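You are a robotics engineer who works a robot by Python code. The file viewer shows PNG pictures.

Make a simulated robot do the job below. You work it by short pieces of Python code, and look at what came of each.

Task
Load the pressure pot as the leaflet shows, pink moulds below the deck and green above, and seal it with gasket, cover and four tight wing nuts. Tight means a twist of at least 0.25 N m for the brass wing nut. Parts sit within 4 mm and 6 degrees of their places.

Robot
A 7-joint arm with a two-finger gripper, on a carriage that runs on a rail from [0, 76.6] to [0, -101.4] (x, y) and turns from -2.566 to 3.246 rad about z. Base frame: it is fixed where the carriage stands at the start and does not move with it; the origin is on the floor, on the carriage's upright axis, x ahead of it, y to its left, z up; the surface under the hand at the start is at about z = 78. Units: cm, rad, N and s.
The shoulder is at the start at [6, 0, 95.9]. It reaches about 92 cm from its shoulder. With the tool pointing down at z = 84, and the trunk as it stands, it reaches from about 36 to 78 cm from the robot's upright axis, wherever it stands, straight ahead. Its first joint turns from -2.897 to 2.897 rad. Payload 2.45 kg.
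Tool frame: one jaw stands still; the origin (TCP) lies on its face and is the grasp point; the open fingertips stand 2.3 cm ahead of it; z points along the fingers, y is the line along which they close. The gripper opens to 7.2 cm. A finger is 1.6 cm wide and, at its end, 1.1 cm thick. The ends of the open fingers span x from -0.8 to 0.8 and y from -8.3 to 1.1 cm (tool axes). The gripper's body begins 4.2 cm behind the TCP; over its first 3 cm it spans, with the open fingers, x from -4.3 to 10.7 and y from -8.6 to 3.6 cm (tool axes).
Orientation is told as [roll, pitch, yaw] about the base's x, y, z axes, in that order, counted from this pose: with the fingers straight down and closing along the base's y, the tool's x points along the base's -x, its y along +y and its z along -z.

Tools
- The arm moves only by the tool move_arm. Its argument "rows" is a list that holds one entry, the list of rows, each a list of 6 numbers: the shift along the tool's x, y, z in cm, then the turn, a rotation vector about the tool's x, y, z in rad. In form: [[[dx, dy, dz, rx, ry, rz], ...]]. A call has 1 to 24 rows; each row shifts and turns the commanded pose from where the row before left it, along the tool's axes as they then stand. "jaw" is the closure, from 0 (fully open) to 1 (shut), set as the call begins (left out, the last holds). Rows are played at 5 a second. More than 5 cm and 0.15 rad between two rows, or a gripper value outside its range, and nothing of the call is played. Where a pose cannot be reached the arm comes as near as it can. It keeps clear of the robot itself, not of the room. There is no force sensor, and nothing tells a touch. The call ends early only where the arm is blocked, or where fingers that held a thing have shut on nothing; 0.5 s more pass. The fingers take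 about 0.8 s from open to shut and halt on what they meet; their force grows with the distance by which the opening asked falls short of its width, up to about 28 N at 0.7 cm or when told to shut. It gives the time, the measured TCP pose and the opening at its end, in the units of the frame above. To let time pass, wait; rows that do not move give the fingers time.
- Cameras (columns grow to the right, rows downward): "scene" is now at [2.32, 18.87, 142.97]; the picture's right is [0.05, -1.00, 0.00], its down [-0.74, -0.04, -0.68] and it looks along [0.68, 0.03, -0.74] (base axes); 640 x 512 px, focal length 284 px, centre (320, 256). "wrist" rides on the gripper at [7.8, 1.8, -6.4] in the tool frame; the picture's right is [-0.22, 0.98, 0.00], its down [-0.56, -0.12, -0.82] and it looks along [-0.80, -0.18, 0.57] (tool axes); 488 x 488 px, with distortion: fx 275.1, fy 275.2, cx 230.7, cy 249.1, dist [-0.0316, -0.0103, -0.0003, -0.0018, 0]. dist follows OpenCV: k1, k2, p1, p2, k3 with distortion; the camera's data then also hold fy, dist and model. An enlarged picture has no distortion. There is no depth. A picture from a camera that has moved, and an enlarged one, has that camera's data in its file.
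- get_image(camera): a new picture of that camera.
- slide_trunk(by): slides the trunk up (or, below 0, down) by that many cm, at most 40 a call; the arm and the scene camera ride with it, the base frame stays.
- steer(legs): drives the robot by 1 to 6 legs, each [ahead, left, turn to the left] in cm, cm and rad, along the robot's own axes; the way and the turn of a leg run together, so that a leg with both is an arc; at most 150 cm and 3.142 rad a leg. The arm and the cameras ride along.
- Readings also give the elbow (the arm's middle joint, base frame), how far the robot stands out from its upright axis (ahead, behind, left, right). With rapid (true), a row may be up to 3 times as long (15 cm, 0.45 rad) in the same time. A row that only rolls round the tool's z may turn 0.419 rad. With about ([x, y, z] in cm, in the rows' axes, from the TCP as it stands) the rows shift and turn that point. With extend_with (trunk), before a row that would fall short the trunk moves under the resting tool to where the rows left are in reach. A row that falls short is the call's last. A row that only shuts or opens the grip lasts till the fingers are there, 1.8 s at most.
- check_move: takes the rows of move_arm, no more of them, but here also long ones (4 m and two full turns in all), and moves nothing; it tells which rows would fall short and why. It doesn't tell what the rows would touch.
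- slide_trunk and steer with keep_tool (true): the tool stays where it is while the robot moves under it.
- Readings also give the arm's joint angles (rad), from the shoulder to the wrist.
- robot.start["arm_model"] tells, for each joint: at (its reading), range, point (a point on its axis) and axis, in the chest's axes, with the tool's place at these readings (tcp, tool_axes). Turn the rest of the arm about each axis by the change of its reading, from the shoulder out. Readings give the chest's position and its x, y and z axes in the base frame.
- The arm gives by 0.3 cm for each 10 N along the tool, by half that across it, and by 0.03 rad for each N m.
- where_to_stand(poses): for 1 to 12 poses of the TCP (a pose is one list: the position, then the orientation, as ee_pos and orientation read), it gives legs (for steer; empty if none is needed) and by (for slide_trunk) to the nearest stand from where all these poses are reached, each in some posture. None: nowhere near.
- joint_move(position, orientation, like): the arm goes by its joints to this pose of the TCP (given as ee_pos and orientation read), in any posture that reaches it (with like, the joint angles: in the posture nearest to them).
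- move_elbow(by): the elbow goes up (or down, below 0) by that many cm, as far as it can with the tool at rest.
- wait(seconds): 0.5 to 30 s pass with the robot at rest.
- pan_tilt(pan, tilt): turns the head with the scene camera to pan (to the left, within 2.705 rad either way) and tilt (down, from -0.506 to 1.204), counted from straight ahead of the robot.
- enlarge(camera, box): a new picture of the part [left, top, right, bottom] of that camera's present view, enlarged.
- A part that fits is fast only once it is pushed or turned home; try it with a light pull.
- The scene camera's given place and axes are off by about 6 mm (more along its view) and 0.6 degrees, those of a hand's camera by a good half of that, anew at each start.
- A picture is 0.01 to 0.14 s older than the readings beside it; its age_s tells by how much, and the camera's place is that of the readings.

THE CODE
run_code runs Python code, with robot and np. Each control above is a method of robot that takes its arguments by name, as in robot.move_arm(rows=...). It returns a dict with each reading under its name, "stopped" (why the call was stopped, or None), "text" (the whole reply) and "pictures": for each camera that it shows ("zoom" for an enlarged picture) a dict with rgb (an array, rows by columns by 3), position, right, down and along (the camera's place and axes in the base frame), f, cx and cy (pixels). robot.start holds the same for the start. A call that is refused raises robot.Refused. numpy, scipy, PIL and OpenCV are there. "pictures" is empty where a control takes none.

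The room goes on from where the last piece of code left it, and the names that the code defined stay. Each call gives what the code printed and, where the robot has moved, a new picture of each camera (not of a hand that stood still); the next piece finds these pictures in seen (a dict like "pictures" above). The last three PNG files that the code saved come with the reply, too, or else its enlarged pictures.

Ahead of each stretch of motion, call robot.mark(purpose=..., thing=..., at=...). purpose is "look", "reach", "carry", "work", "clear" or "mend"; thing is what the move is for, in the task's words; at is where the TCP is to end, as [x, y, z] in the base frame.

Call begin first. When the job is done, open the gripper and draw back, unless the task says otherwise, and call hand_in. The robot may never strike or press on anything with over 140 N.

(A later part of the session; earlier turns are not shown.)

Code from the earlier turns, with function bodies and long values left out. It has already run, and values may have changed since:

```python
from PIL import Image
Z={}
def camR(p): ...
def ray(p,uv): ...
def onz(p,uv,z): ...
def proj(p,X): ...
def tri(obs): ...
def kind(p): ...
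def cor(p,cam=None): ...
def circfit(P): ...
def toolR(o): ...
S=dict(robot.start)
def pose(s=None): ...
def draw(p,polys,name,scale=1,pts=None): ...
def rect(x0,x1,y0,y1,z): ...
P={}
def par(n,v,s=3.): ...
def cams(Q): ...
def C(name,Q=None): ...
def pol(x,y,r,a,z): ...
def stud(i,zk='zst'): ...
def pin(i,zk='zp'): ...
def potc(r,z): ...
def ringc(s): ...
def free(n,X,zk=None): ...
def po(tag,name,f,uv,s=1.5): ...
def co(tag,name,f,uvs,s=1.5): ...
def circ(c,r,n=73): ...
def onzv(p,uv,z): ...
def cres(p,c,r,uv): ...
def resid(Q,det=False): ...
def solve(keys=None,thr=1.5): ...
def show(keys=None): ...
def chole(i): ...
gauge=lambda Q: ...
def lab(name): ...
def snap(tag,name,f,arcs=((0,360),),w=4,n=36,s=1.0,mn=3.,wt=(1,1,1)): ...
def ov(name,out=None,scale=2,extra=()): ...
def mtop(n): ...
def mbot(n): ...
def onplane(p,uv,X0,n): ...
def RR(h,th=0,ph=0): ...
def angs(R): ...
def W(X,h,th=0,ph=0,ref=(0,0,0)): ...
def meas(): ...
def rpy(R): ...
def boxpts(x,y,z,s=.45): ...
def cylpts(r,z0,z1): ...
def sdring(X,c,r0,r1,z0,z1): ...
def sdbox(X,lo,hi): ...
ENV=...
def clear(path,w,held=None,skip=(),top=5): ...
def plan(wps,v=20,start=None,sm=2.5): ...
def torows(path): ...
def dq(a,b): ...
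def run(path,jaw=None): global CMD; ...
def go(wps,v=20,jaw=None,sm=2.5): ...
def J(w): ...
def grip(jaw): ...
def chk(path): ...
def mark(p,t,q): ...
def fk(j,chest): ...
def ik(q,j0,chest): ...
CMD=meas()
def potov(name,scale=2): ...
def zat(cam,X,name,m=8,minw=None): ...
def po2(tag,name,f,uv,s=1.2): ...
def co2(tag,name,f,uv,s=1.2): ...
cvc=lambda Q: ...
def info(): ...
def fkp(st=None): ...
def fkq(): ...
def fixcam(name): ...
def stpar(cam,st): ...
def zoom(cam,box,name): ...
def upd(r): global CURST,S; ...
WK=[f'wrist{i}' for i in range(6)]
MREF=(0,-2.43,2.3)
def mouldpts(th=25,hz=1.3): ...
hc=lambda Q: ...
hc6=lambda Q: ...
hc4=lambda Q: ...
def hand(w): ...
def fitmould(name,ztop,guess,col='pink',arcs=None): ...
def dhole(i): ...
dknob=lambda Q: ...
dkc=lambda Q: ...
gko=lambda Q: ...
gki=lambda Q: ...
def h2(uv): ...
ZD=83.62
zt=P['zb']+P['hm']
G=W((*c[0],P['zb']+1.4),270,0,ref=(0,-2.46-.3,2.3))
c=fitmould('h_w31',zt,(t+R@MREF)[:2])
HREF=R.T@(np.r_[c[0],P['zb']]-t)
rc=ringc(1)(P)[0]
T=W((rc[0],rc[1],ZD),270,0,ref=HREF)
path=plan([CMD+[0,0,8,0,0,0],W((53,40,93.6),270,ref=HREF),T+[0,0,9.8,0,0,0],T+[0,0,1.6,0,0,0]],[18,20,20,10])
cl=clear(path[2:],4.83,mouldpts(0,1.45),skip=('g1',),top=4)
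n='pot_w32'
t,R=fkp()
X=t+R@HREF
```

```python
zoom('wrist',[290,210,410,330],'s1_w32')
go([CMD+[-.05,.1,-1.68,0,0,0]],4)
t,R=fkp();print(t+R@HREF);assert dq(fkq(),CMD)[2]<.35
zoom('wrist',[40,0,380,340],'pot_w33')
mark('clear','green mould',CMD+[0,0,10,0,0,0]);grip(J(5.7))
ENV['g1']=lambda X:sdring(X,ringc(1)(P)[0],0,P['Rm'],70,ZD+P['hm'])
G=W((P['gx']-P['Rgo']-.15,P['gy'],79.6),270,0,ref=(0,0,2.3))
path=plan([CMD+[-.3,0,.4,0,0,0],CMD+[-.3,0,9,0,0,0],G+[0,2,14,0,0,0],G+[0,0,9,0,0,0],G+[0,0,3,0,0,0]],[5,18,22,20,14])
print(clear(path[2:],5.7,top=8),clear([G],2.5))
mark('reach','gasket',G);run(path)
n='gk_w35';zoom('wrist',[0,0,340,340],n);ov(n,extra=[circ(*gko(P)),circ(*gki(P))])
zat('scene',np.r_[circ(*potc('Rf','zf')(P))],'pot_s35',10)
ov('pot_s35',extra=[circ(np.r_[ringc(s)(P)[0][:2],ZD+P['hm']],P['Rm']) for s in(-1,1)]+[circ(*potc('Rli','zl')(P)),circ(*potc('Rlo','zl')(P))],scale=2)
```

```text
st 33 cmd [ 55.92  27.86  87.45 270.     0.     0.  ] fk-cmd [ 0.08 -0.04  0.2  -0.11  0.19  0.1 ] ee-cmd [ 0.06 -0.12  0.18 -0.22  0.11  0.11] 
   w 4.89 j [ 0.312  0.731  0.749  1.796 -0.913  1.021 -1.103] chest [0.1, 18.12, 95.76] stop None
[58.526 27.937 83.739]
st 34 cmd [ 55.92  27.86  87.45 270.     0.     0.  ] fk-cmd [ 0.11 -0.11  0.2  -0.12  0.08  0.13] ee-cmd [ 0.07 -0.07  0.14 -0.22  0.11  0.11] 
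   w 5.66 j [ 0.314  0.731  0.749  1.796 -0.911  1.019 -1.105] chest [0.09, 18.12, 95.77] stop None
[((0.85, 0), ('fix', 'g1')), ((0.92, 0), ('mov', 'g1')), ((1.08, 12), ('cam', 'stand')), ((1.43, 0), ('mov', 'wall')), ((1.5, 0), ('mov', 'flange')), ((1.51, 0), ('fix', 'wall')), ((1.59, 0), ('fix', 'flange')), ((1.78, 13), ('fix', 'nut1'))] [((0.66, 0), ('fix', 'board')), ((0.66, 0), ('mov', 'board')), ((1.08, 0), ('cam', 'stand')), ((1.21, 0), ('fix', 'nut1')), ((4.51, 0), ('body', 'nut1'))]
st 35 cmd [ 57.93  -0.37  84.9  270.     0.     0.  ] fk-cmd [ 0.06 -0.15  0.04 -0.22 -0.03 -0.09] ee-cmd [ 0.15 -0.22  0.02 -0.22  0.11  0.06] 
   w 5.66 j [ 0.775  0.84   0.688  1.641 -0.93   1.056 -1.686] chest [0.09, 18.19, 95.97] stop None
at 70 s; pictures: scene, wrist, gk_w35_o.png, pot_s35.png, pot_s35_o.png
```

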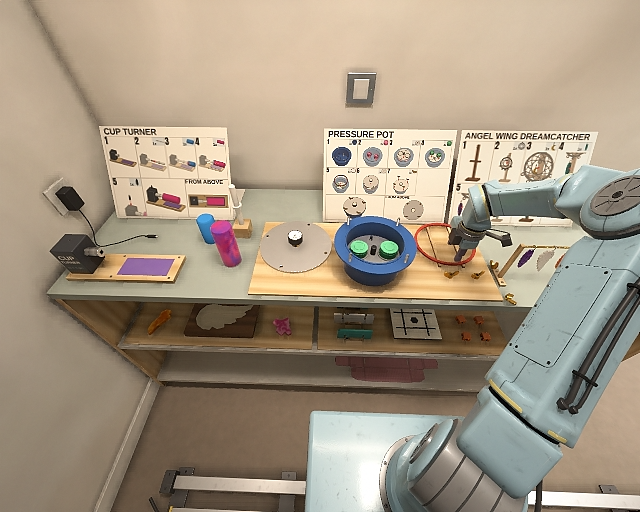

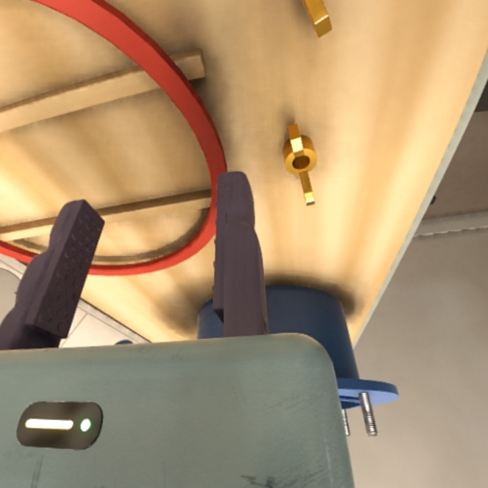

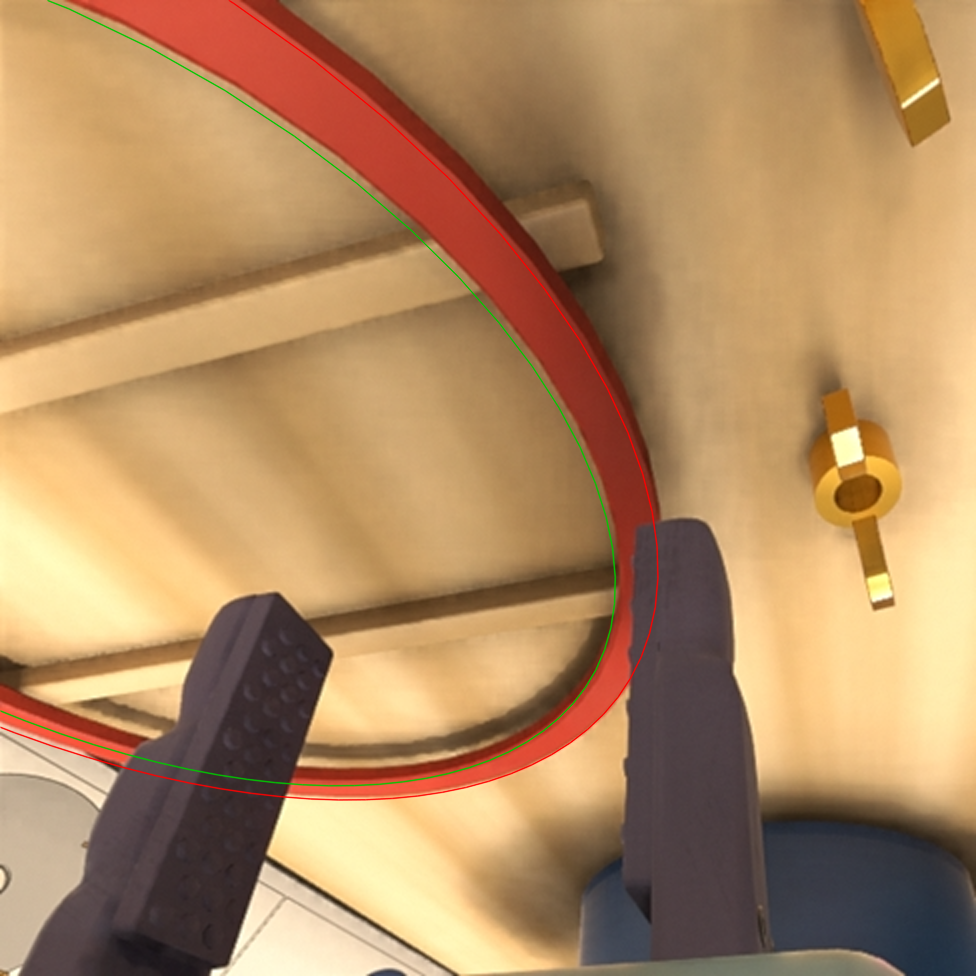

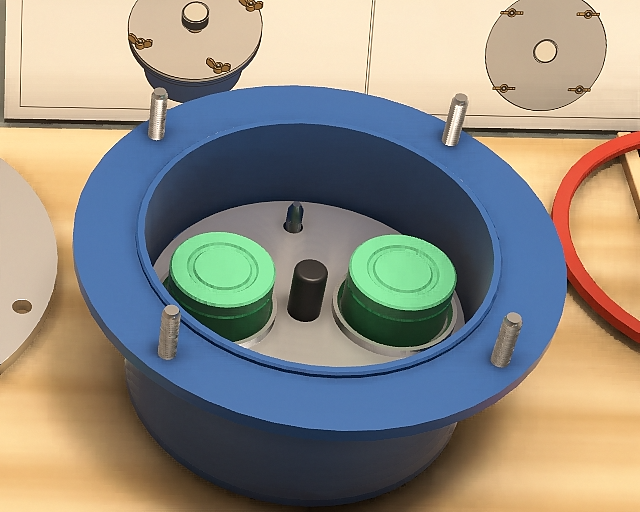

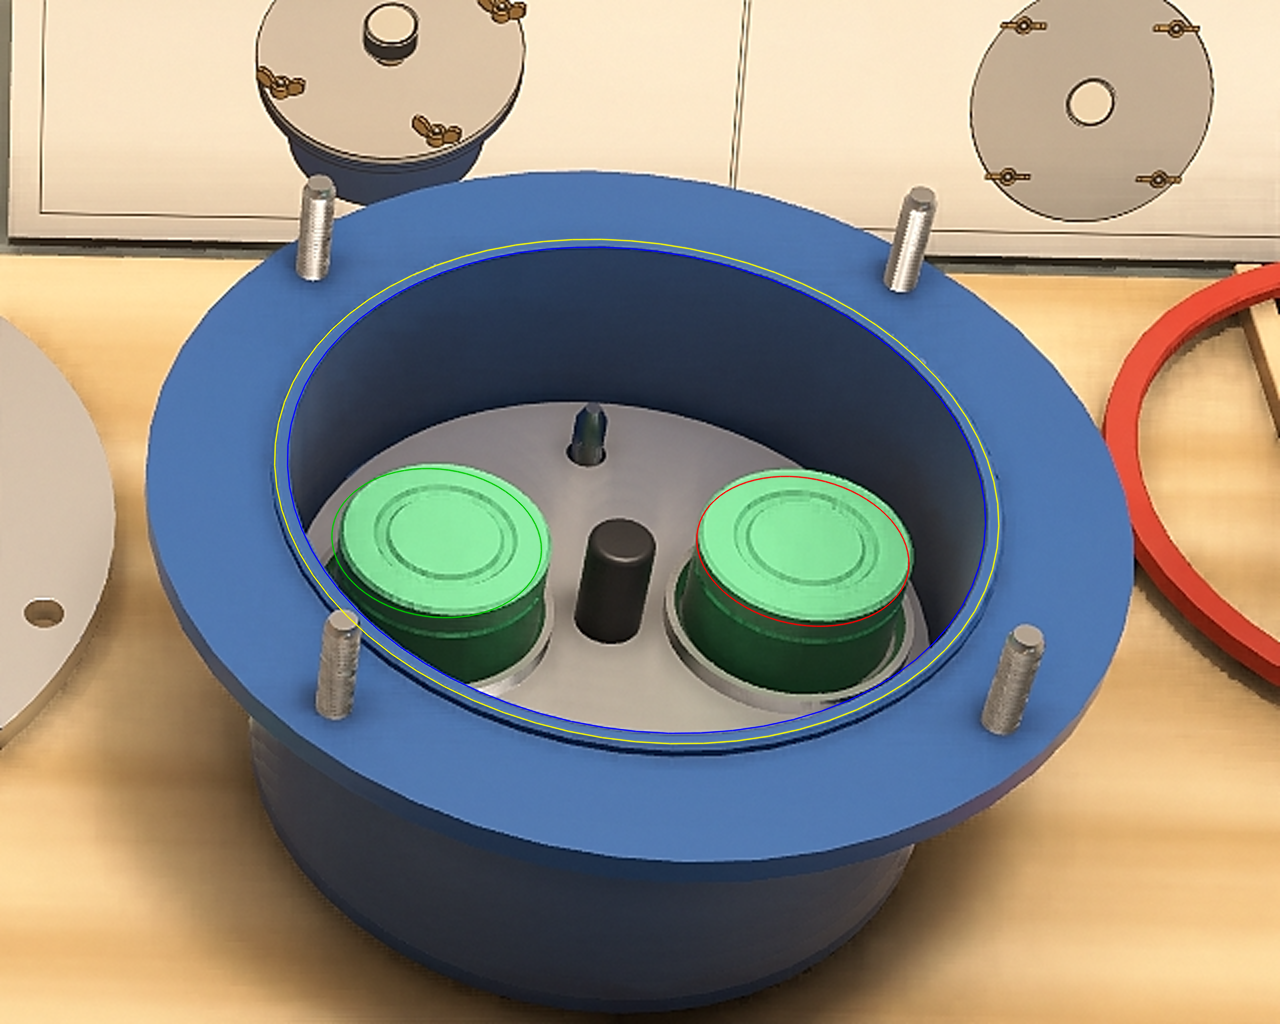

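```python
n='gk_w35'
par('zgb',79.6,.3);par('Rlp',8.35,.3)
gkb=lambda Q:(np.array([Q['gx'],Q['gy'],Q['zgb']]),Q['Rgo']);gkib=lambda Q:(np.array([Q['gx'],Q['gy'],Q['zgb']]),Q['Rgi'])
print(snap('gi',n,gki,((165,235),),w=6,wt=(0,1,1),n=72),snap('go',n,gko,((80,130),),w=5,wt=(0,1,1),n=72),snap('gb',n,gkb,((185,230),),w=7,wt=(0,1,1),n=72),snap('gib',n,gkib,((80,130),),w=5,wt=(0,1,1),n=72))
print(snap('gb','deck_s',gkb,((110,220),),w=5,wt=(0,1,1)))
co2('lp','pot_w5',potc('Rlp','zl'),[(345,251),(410,251),(530,264),(220,280),(110,343),(640,303)],1.5);co2('lp','pot_w13',potc('Rlp','zl'),[(150,229),(290,226),(430,247),(560,288),(680,340)],2)
solve();show(['gx','gy','Rgo','Rgi','zgt','zgb','Rlp','Rli','zl','zf','px','py','zb'])
zoom('wrist',[250,110,350,210],'nut1_w35')
print(Z['s2_w26']['rgb'].shape)
im=np.concatenate([Z[k]['rgb'] for k in('s2_w26','s1_w26','s1_w32')],1);Image.fromarray(im).save('studs.png')
print([proj(C(k),stud(i)(P)) for k,i in(('s2_w26',2),('s1_w26',1),('s1_w32',1))])
```

```text
14 10 8 10
11
cost 113.0 n 1222 bad {('flo', 'pot_s1', 'c'): 1.6}
gx=67.408±0.036, gy=-0.381±0.031, Rgo=9.354±0.018, Rgi=8.509±0.016, zgt=80.163±0.064, zgb=79.668±0.066, Rlp=8.296±0.014, Rli=7.967±0.009, zl=88.646±0.059, zf=88.343±0.063, px=58.477±0.019, py=23.593±0.018, zb=78.945±0.066
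(488, 488, 3)
[array([[278.057, 320.203]]), array([[262.777, 335.414]]), array([[282.045, 389.488]])]
at 70 s; pictures: nut1_w35.png, studs.png
```

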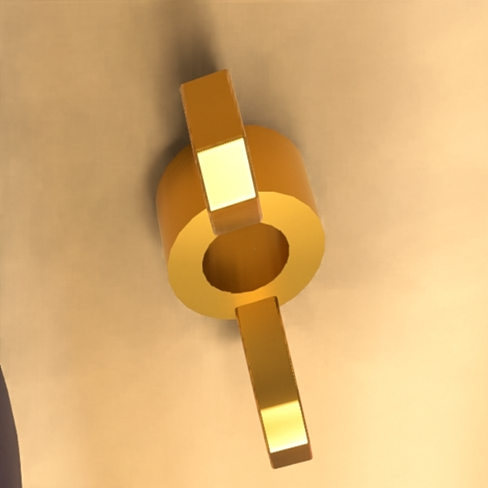

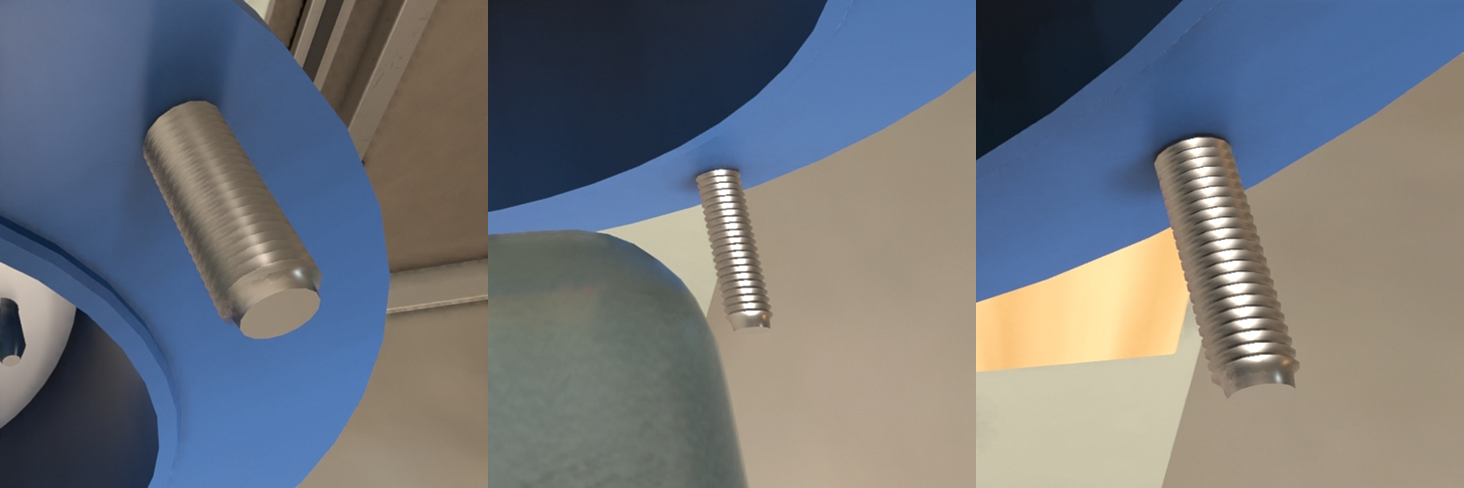

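```python
po('s2','s2_w26',stud(2),(280,314),1.5);po('s1','s1_w26',stud(1),(752-488,331),2);po('s1','s1_w32',stud(1),(1262-976,394),2)
G=W((P['gx']-P['Rgo']-.15,P['gy']+.08,79.58),270,0,ref=(0,0,2.3))
go([G],5,jaw=J(2.2));grip(1)
n='gk_w37';zoom('wrist',[0,0,340,340],n);ov(n,extra=[circ(*gko(P)),circ(*gki(P))])
zoom('wrist',[160,120,280,240],'gk_w37b')
```

```text
st 36 cmd [ 57.9   -0.3   81.88 270.     0.     0.  ] fk-cmd [ 0.14 -0.1   0.23 -0.19  0.13  0.09] ee-cmd [ 0.21 -0.04  0.15 -0.22  0.11  0.06] 
   w 2.13 j [ 0.757  0.88   0.66   1.656 -0.948  0.99  -1.635] chest [0.09, 18.2, 95.97] stop None
st 37 cmd [ 57.9   -0.3   81.88 270.     0.     0.  ] fk-cmd [ 0.14 -0.1   0.23 -0.19  0.13  0.09] ee-cmd [ 0.2  -0.05  0.15 -0.22  0.11  0.06] 
   w 0.77 j [ 0.757  0.88   0.66   1.656 -0.948  0.99  -1.635] chest [0.08, 18.2, 95.97] stop None
at 72 s; pictures: scene, wrist, gk_w37.png, gk_w37_o.png, gk_w37b.png
```

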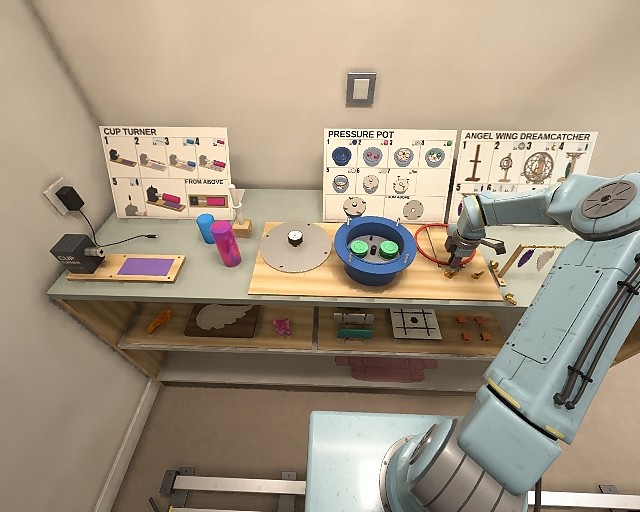

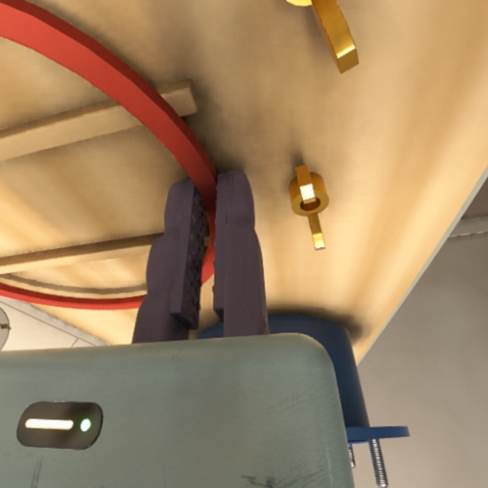

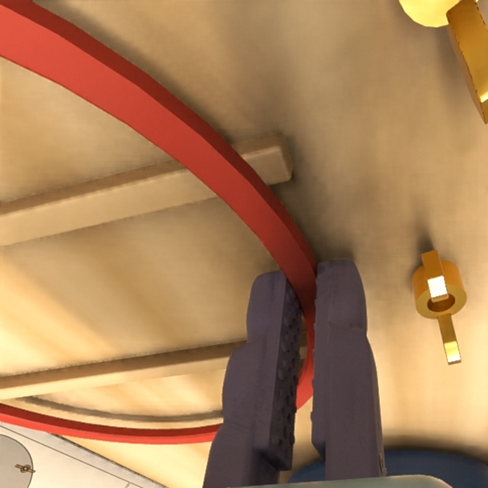

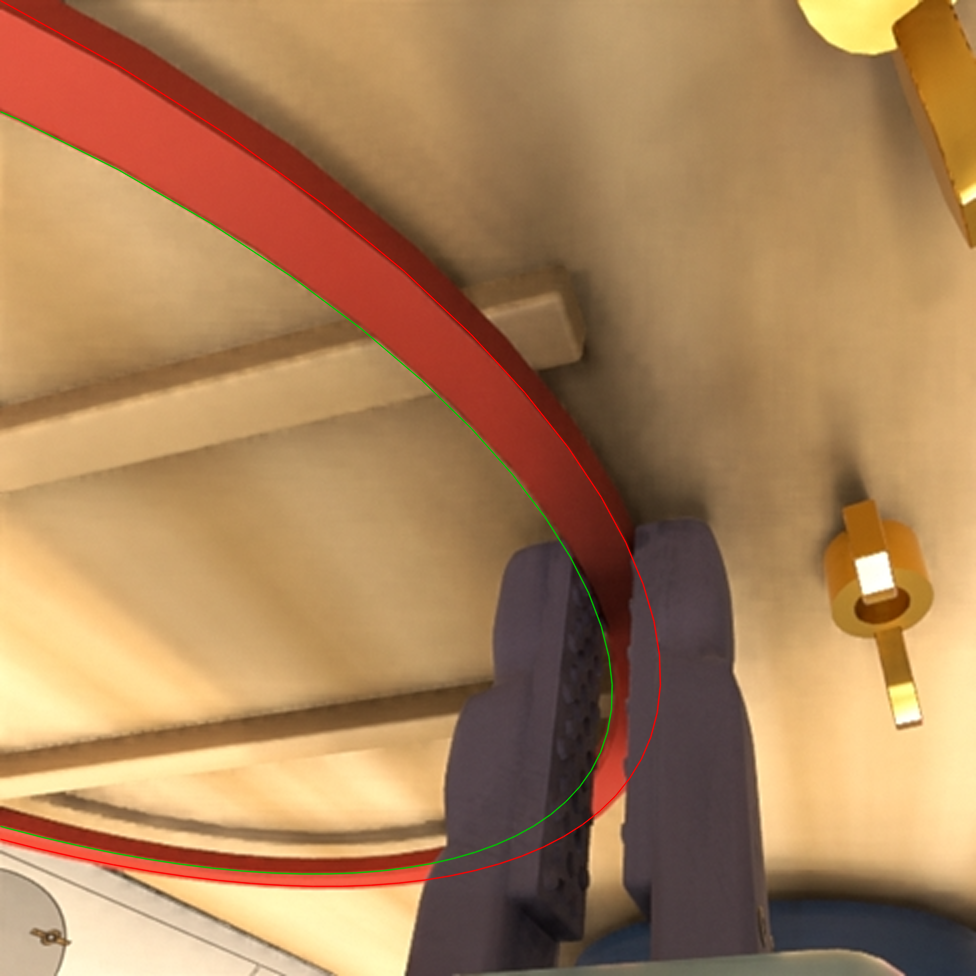

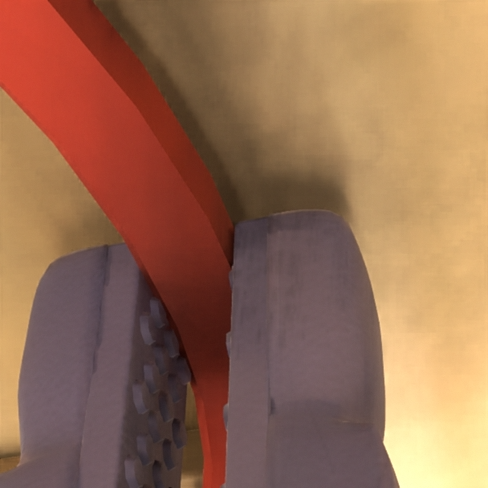

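```python
t,R=fkp();GREF=R.T@(np.array([P['gx'],P['gy'],P['zgb']])-t);print(GREF);t37,R37=t,R
T=W((P['px'],P['py'],P['zf']+.2),270,ref=GREF)
mark('carry','gasket',T);go([CMD+[0,0,4,0,0,0]],8)
n='gk_w38';zoom('wrist',[0,0,340,340],n);t,R=fkp()
mv=lambda X:(X-t37)@R37@R.T+t
ov(n,extra=[mv(circ(*gko(P))),mv(circ(*gki(P)))])
zat('scene',mv(circ(*gko(P))),'gk_s38');ov('gk_s38',extra=[mv(circ(*gko(P))),mv(circ(*gki(P)))],scale=1)
```

```text
[-0.053 -9.359  2.46 ]
st 38 cmd [ 57.9   -0.3   85.88 270.     0.     0.  ] fk-cmd [ 0.17 -0.15  0.23 -0.19  0.14  0.07] ee-cmd [ 0.09 -0.09  0.16 -0.22  0.11  0.06] 
   w 0.77 j [ 0.785  0.827  0.71   1.635 -0.939  1.084 -1.693] chest [0.08, 18.19, 95.98] stop None
at 74 s; pictures: scene, wrist, gk_w38_o.png, gk_s38.png, gk_s38_o.png
```

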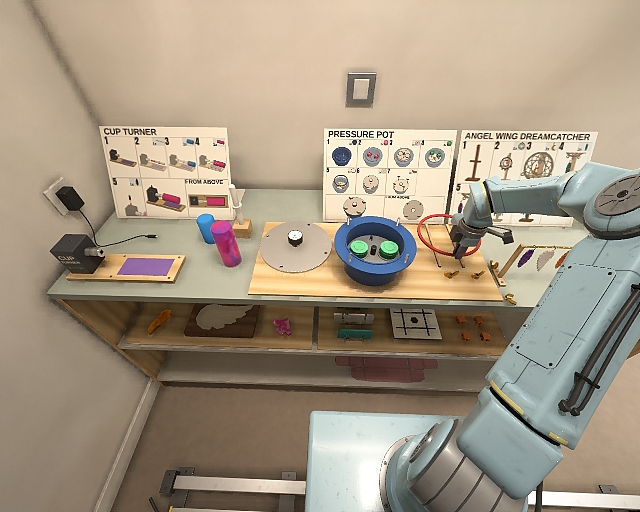

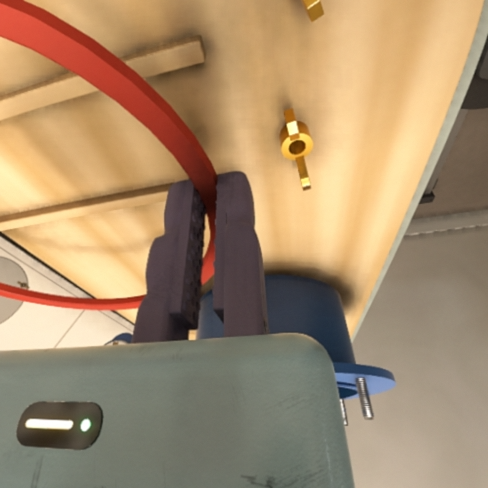

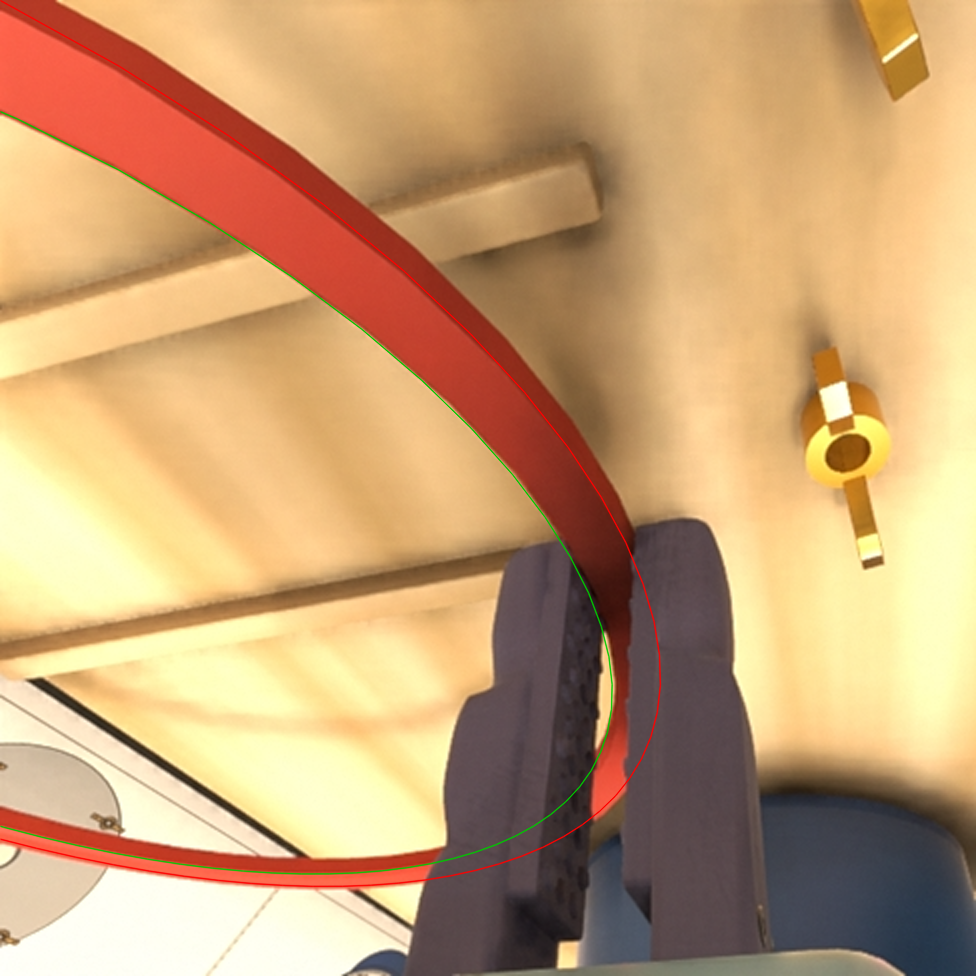

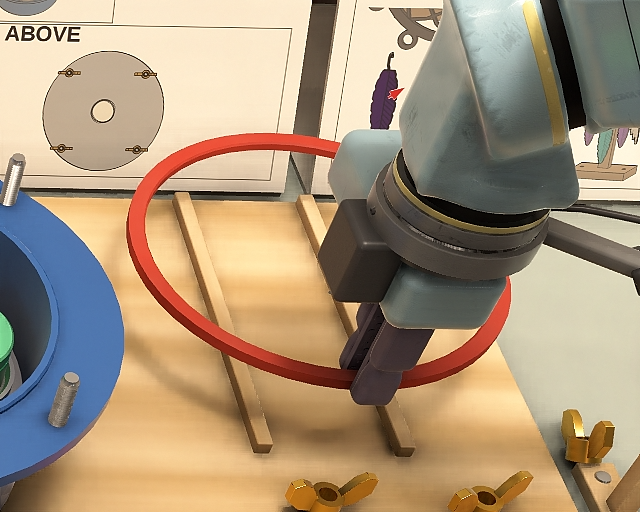

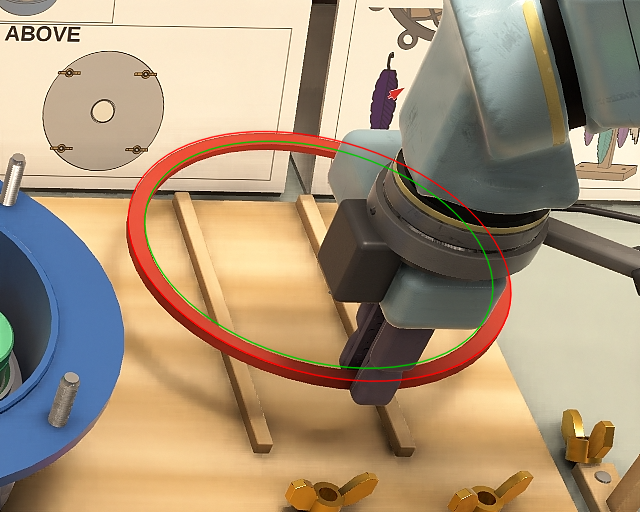

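```python
gpts=np.r_[circ((0,0,0),9.35,120),circ((0,0,0),8.5,100),circ((0,0,-.5),9.35,120)]+GREF
bias=np.array([.1,-.1,.15,-.18,0,0])
Tg=lambda z:W((P['px'],P['py'],z),270,ref=GREF)-bias
path=plan([CMD+[0,0,10.5,0,0,0],Tg(94.2),Tg(89.7)],[16,18,6])
cl=clear(path+bias,.8,gpts);print(cl);assert cl[0][0][0]>.3
run(path)
n='gk_w39';zoom('wrist',[0,0,340,340],n);t,R=fkp();print(t+R@GREF,P['px'],P['py'])
ov(n,extra=[mv(circ(*gko(P))),mv(circ(*gki(P))),circ(*potc('Rli','zl')(P)),circ(*potc('Rlp','zl')(P)),circ(*potc('Rf','zf')(P))])
zat('scene',np.r_[circ(*potc('Rf','zf')(P))],'gk_s39',10);ov('gk_s39',extra=[mv(circ(*gko(P))),mv(circ(*gki(P)))]+[stud(i)(P)[None] for i in range(4)],scale=2)
```

```text
[((0.42, 15), ('held', 'stud2')), ((0.42, 15), ('held', 'stud3')), ((0.44, 15), ('held', 'stud0')), ((0.45, 17), ('held', 'stud1')), ((0.79, 3), ('held', 'leaflet'))]
st 39 cmd [ 49.02  23.64  92.01 270.18   0.     0.  ] fk-cmd [ 0.06 -0.13  0.15 -0.42  0.15 -0.03] ee-cmd [ 0.2  -0.07  0.12 -0.4   0.11  0.06] 
   w 0.77 j [ 0.503  0.518  0.831  2.023 -0.78   0.963 -1.19 ] chest [0.08, 18.2, 95.96] stop None
[58.433 23.513 89.693] 58.47732878488716 23.592747865053507
at 77 s; pictures: scene, wrist, gk_w39_o.png, gk_s39.png, gk_s39_o.png
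```

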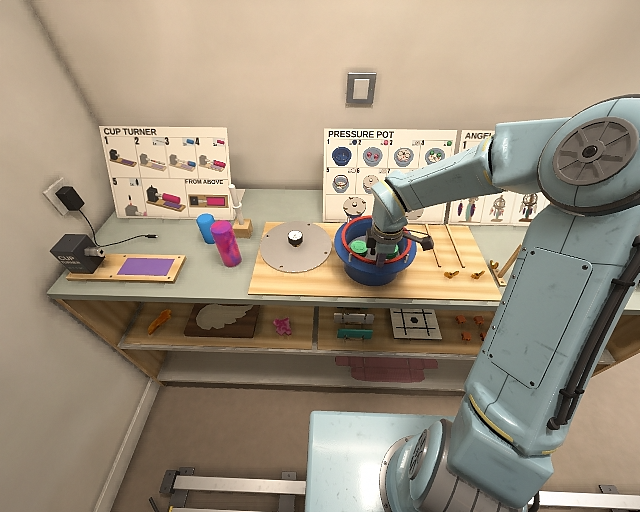

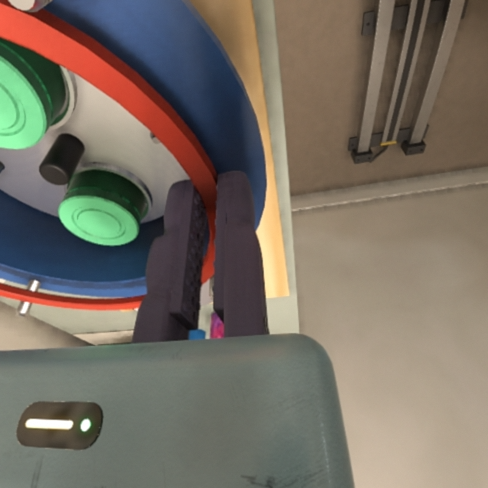

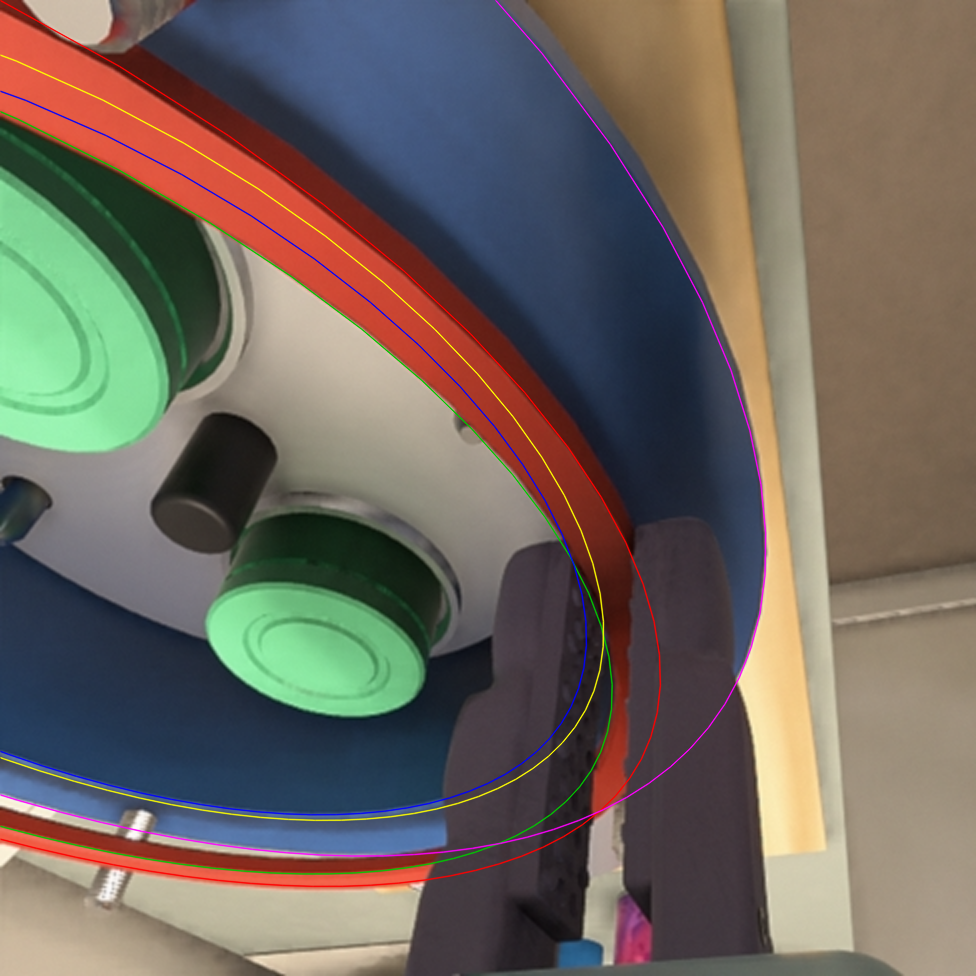

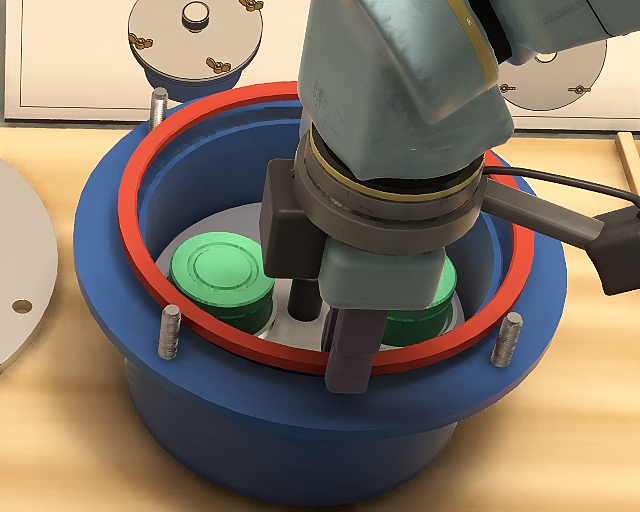

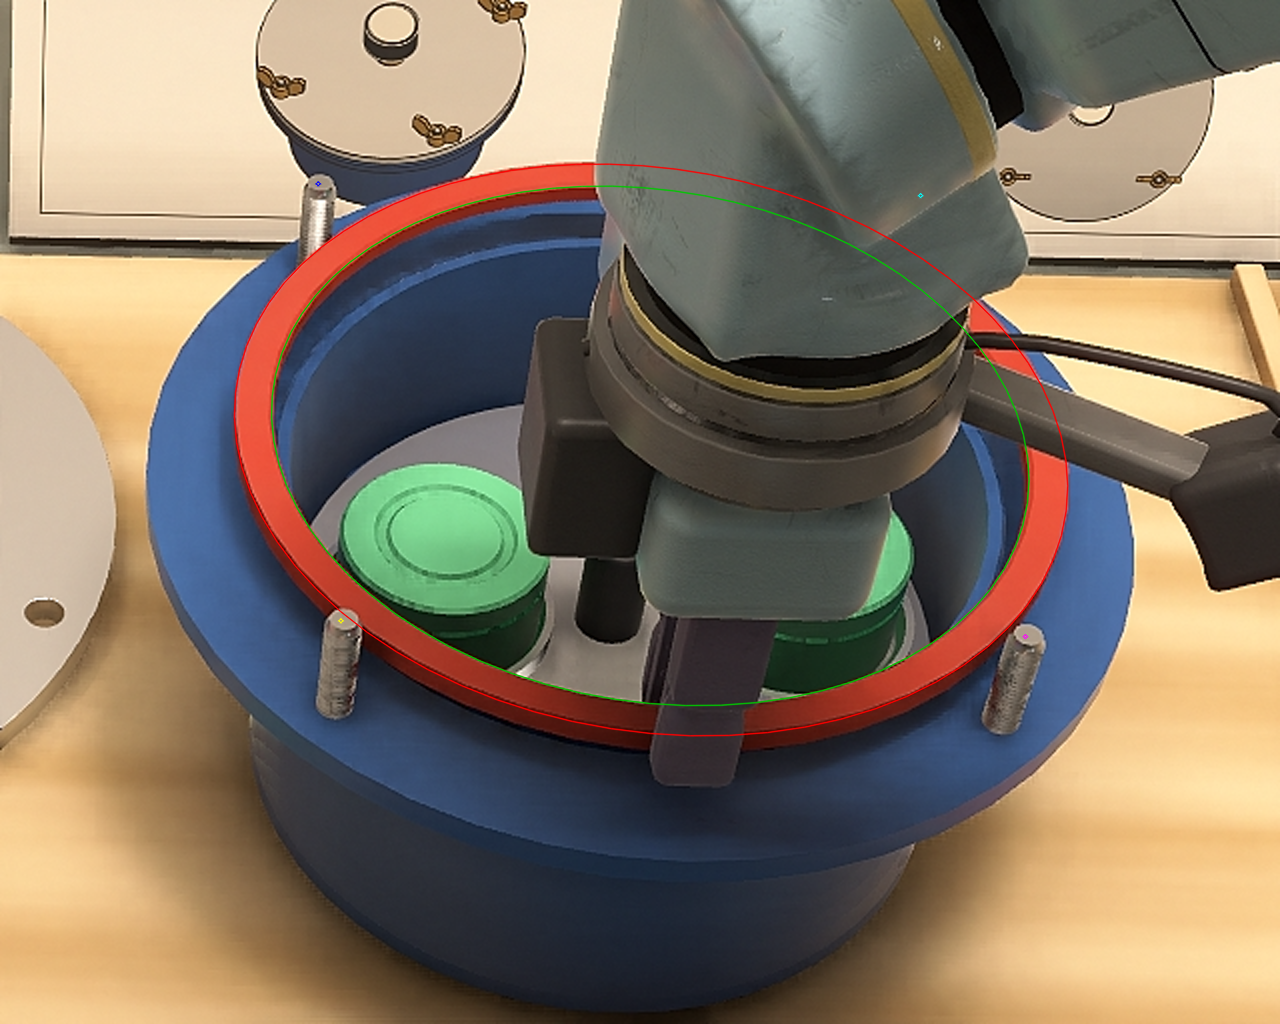

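```python
go([CMD+[.04,.07,-1.17,0,0,0]],3)
t,R=fkp();print(t+R@GREF)
mark('clear','gasket',CMD+[0,0,6,0,0,0]);grip(J(5.4))
hc_=180+45+np.degrees(P['cvyaw']);print(hc_,P['cvx'],P['cvy'],P['zcv'],P['zg'])
G=W((P['cvx'],P['cvy'],P['zcv']+1.3),hc_,0,ref=(0,-2-.1,2.3))
path=plan([CMD+[-.3,0,.3,0,0,0],CMD+[-.3,0,6,0,0,0],G+[-3,-5,13,0,0,0],G+[0,0,9,0,0,0],G+[0,0,4,0,0,0]],[5,18,22,20,14])
cl=clear(path[3:],5.4,top=4);print(cl);assert cl[0][0][0]>.8
mark('reach','cover',G);run(path)
n='cv_w42';zoom('wrist',[0,0,440,440],n);ov(n,extra=[circ(*cvc(P)),circ(gauge(P),2.0),gauge(P)[None]]+[chole(i)(P)[None] for i in range(4)])
zat('scene',np.r_[circ(*potc('Rf','zf')(P))],'gk_s42',10);ov('gk_s42',extra=[circ((P['px'],P['py'],P['zf']+.5),r) for r in(8.5,9.35)],scale=2)
```

```text
st 40 cmd [ 49.06  23.71  90.84 270.18   0.     0.  ] fk-cmd [ 0.11 -0.06  0.18 -0.31  0.06  0.02] ee-cmd [ 0.05 -0.03  0.11 -0.4   0.11  0.06] 
   w 0.77 j [ 0.485  0.538  0.813  2.032 -0.794  0.932 -1.161] chest [0.08, 18.2, 95.97] stop None
[58.533 23.678 88.559]
st 41 cmd [ 49.06  23.71  90.84 270.18   0.     0.  ] fk-cmd [ 0.11 -0.06  0.18 -0.31  0.06  0.02] ee-cmd [ 0.13  0.01  0.07 -0.4  -0.    0.06] 
   w 5.41 j [ 0.485  0.538  0.813  2.032 -0.794  0.932 -1.161] chest [0.08, 18.2, 95.96] stop None
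250.02003926929058 65.52969569732561 46.77869852627182 79.63983328004261 83.67451625017878
[((1.27, 11), ('fix', 'gauge')), ((1.68, 11), ('mov', 'gauge')), ((3.27, 2), ('fix', 'stud1')), ((4.12, 0), ('fix', 'wall'))]
st 42 cmd [ 63.56  47.5   87.24 250.02   0.     0.  ] fk-cmd [ 0.06 -0.09  0.12 -0.03 -0.27 -0.  ] ee-cmd [ 0.07 -0.05  0.16 -0.06 -0.34 -0.11] 
   w 5.41 j [-0.171  0.99   0.635  1.166 -0.955  1.361 -0.798] chest [0.04, 18.14, 95.97] stop None
at 83 s; pictures: scene, wrist, cv_w42_o.png, gk_s42.png, gk_s42_o.png
```

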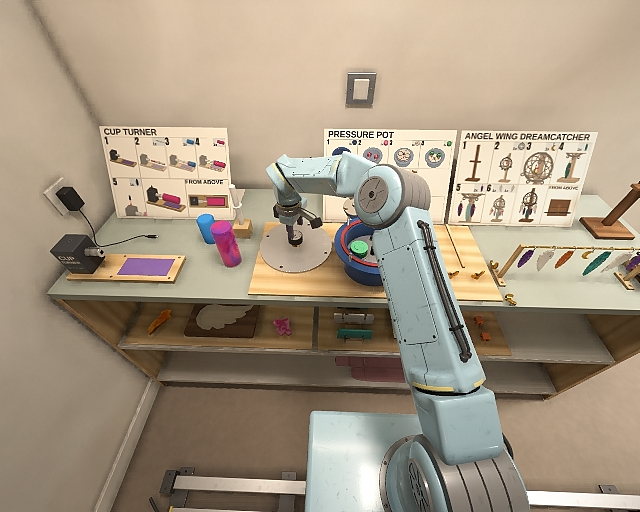

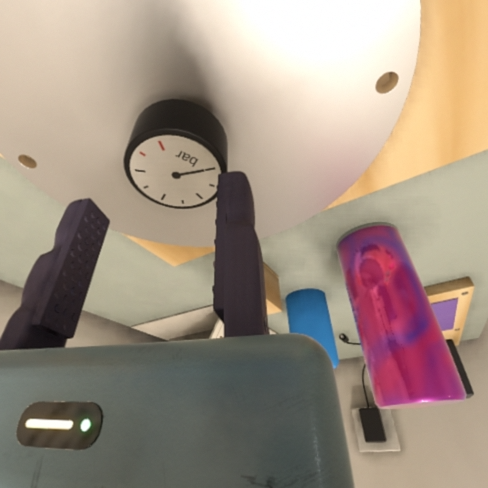

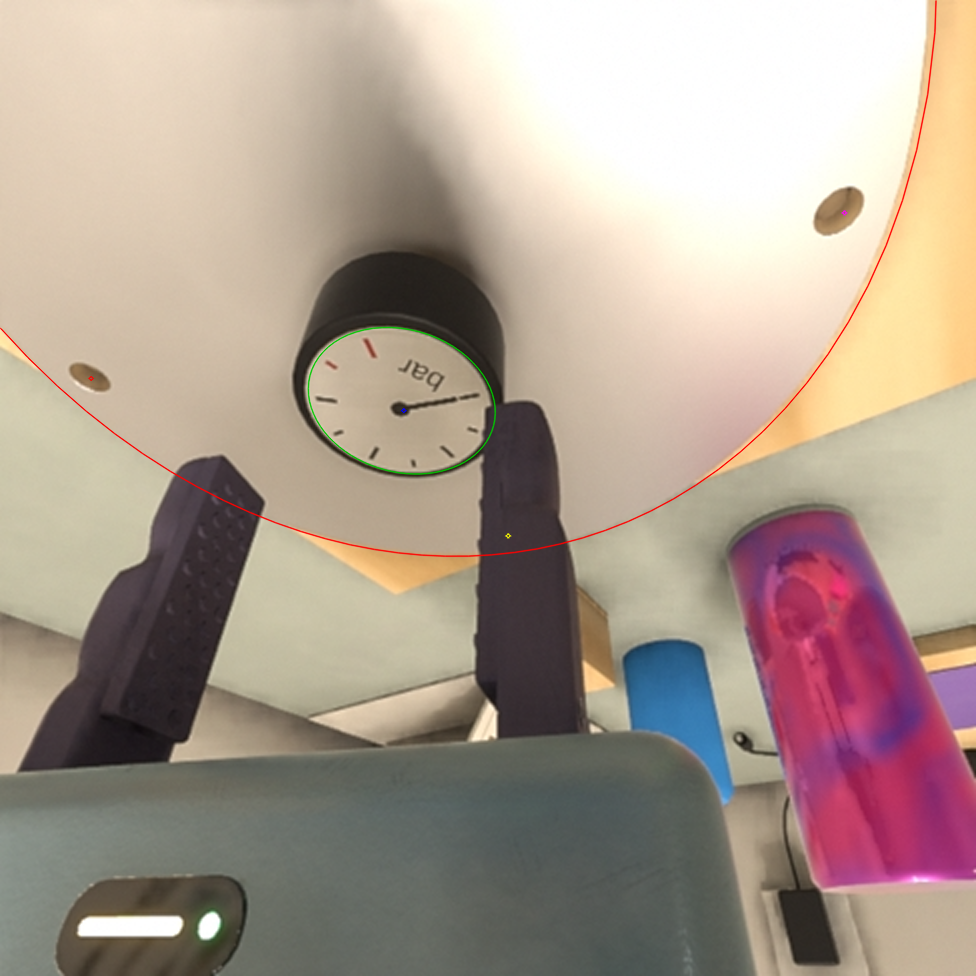

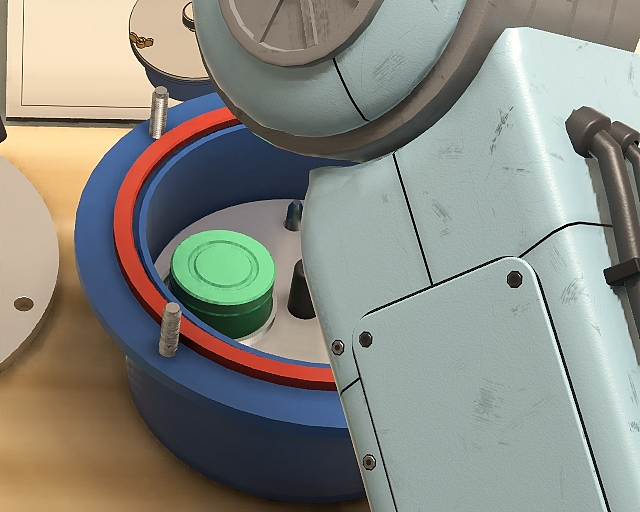

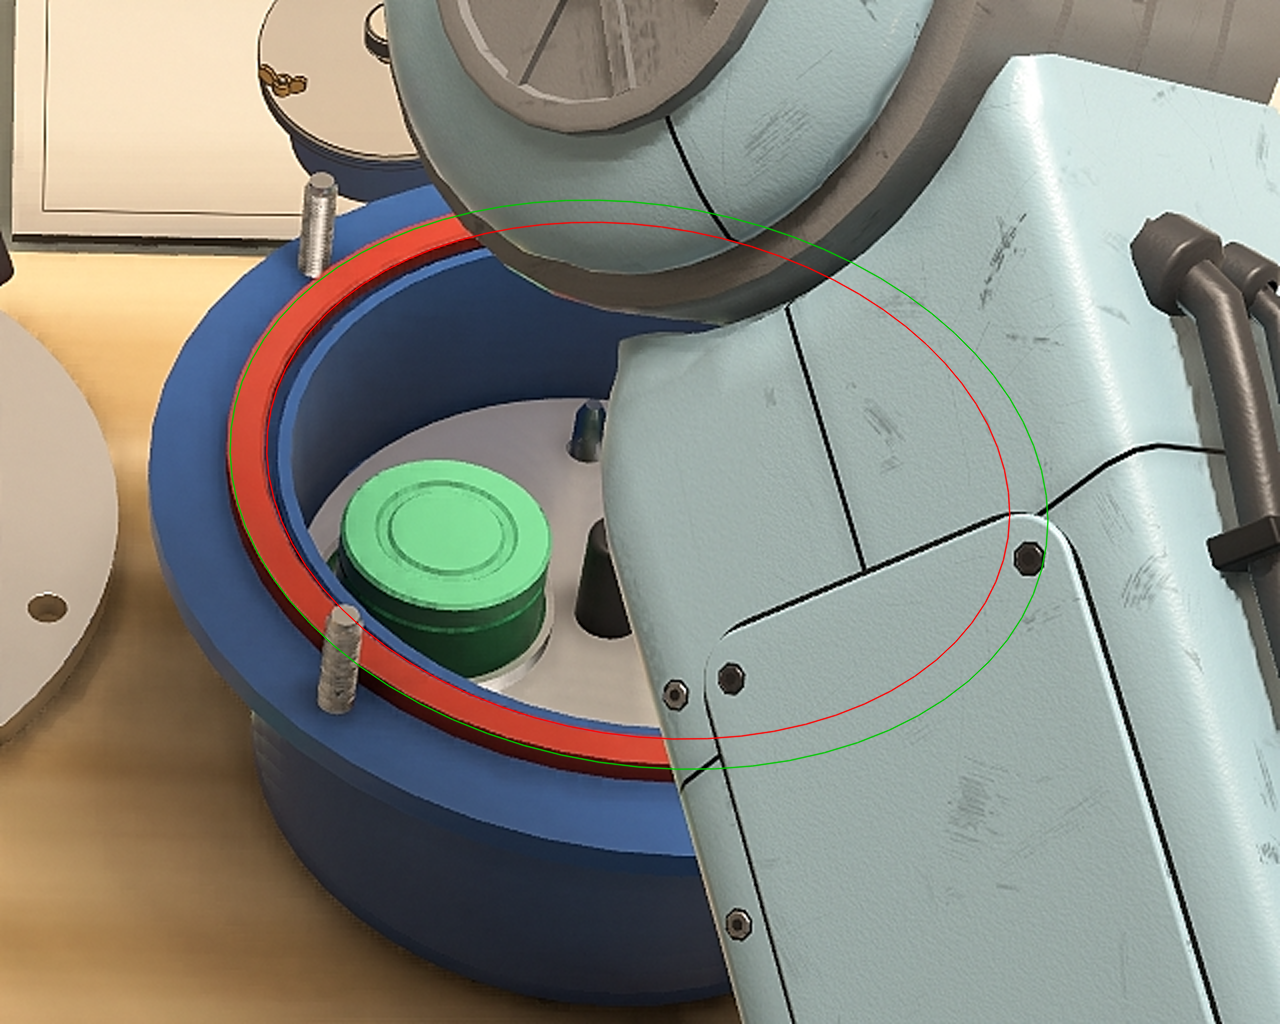

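```python
po2('ch1',n,chole(1),(838.5,210.5),1);po2('ch3',n,chole(3),(89.5,377),1);po2('g',n,gauge,(400.5,408.5),1);snap('cv',n,cvc,((100,200),),w=5)
solve();show(['cvx','cvy','zcv','zg','cvyaw','Rs','px','py','pyaw','zst','zf','zb']+WK)
print(circfit([onz(C(n),h2(u),P['zg']-.2) for u in[(292,378),(305,420),(345,460),(400,476),(450,473)]]))
hc_=180+45+np.degrees(P['cvyaw'])
G=W((P['cvx'],P['cvy'],P['zcv']+1.2),hc_,0,ref=(0,-2.2-.12,2.3))-[.06,-.07,.1,0,-.2,0]
go([G],6);grip(1)
n='cv_w44';zoom('wrist',[0,0,460,460],n);ov(n,extra=[circ(*cvc(P)),circ(gauge(P),2.0),gauge(P)[None]]+[chole(i)(P)[None] for i in range(4)])
```

```text
cost 117.9 n 1266 bad {('flo', 'pot_s1', 'c'): 1.5}
cvx=65.586±0.032, cvy=46.778±0.026, zcv=79.585±0.065, zg=83.624±0.073, cvyaw=0.437±0.002, Rs=10.177±0.012, px=58.478±0.016, py=23.585±0.017, pyaw=0.000±0.001, zst=91.116±0.055, zf=88.344±0.058, zb=78.935±0.063, wrist0=0.355±0.021, wrist1=-0.173±0.036, wrist2=0.528±0.047, wrist3=-0.004±0.001, wrist4=0.001±0.001, wrist5=0.002±0.001
[65.672 46.873  2.31   0.025]
st 43 cmd [ 63.35  47.64  82.99 250.01   0.2    0.  ] fk-cmd [ 0.44 -0.04  2.59 -0.06 -0.49  0.77] ee-cmd [ 0.21 -0.08  2.99 -0.23 -0.6   0.86] 
   w 5.41 j [-0.18   1.011  0.621  1.176 -0.958  1.314 -0.766] chest [-0.45, 17.93, 96.15] stop None
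st 44 cmd [ 63.35  47.64  82.99 250.01   0.2    0.  ] fk-cmd [ 0.53 -0.09  2.73 -0.27 -0.31  0.75] ee-cmd [ 0.32 -0.16  3.02 -0.23 -0.49  0.86] 
   w 0.0 j [-0.182  1.011  0.618  1.169 -0.958  1.323 -0.77 ] chest [-0.44, 17.94, 96.11] stop None
at 85 s; pictures: scene, wrist, cv_w44.png, cv_w44_o.png
```

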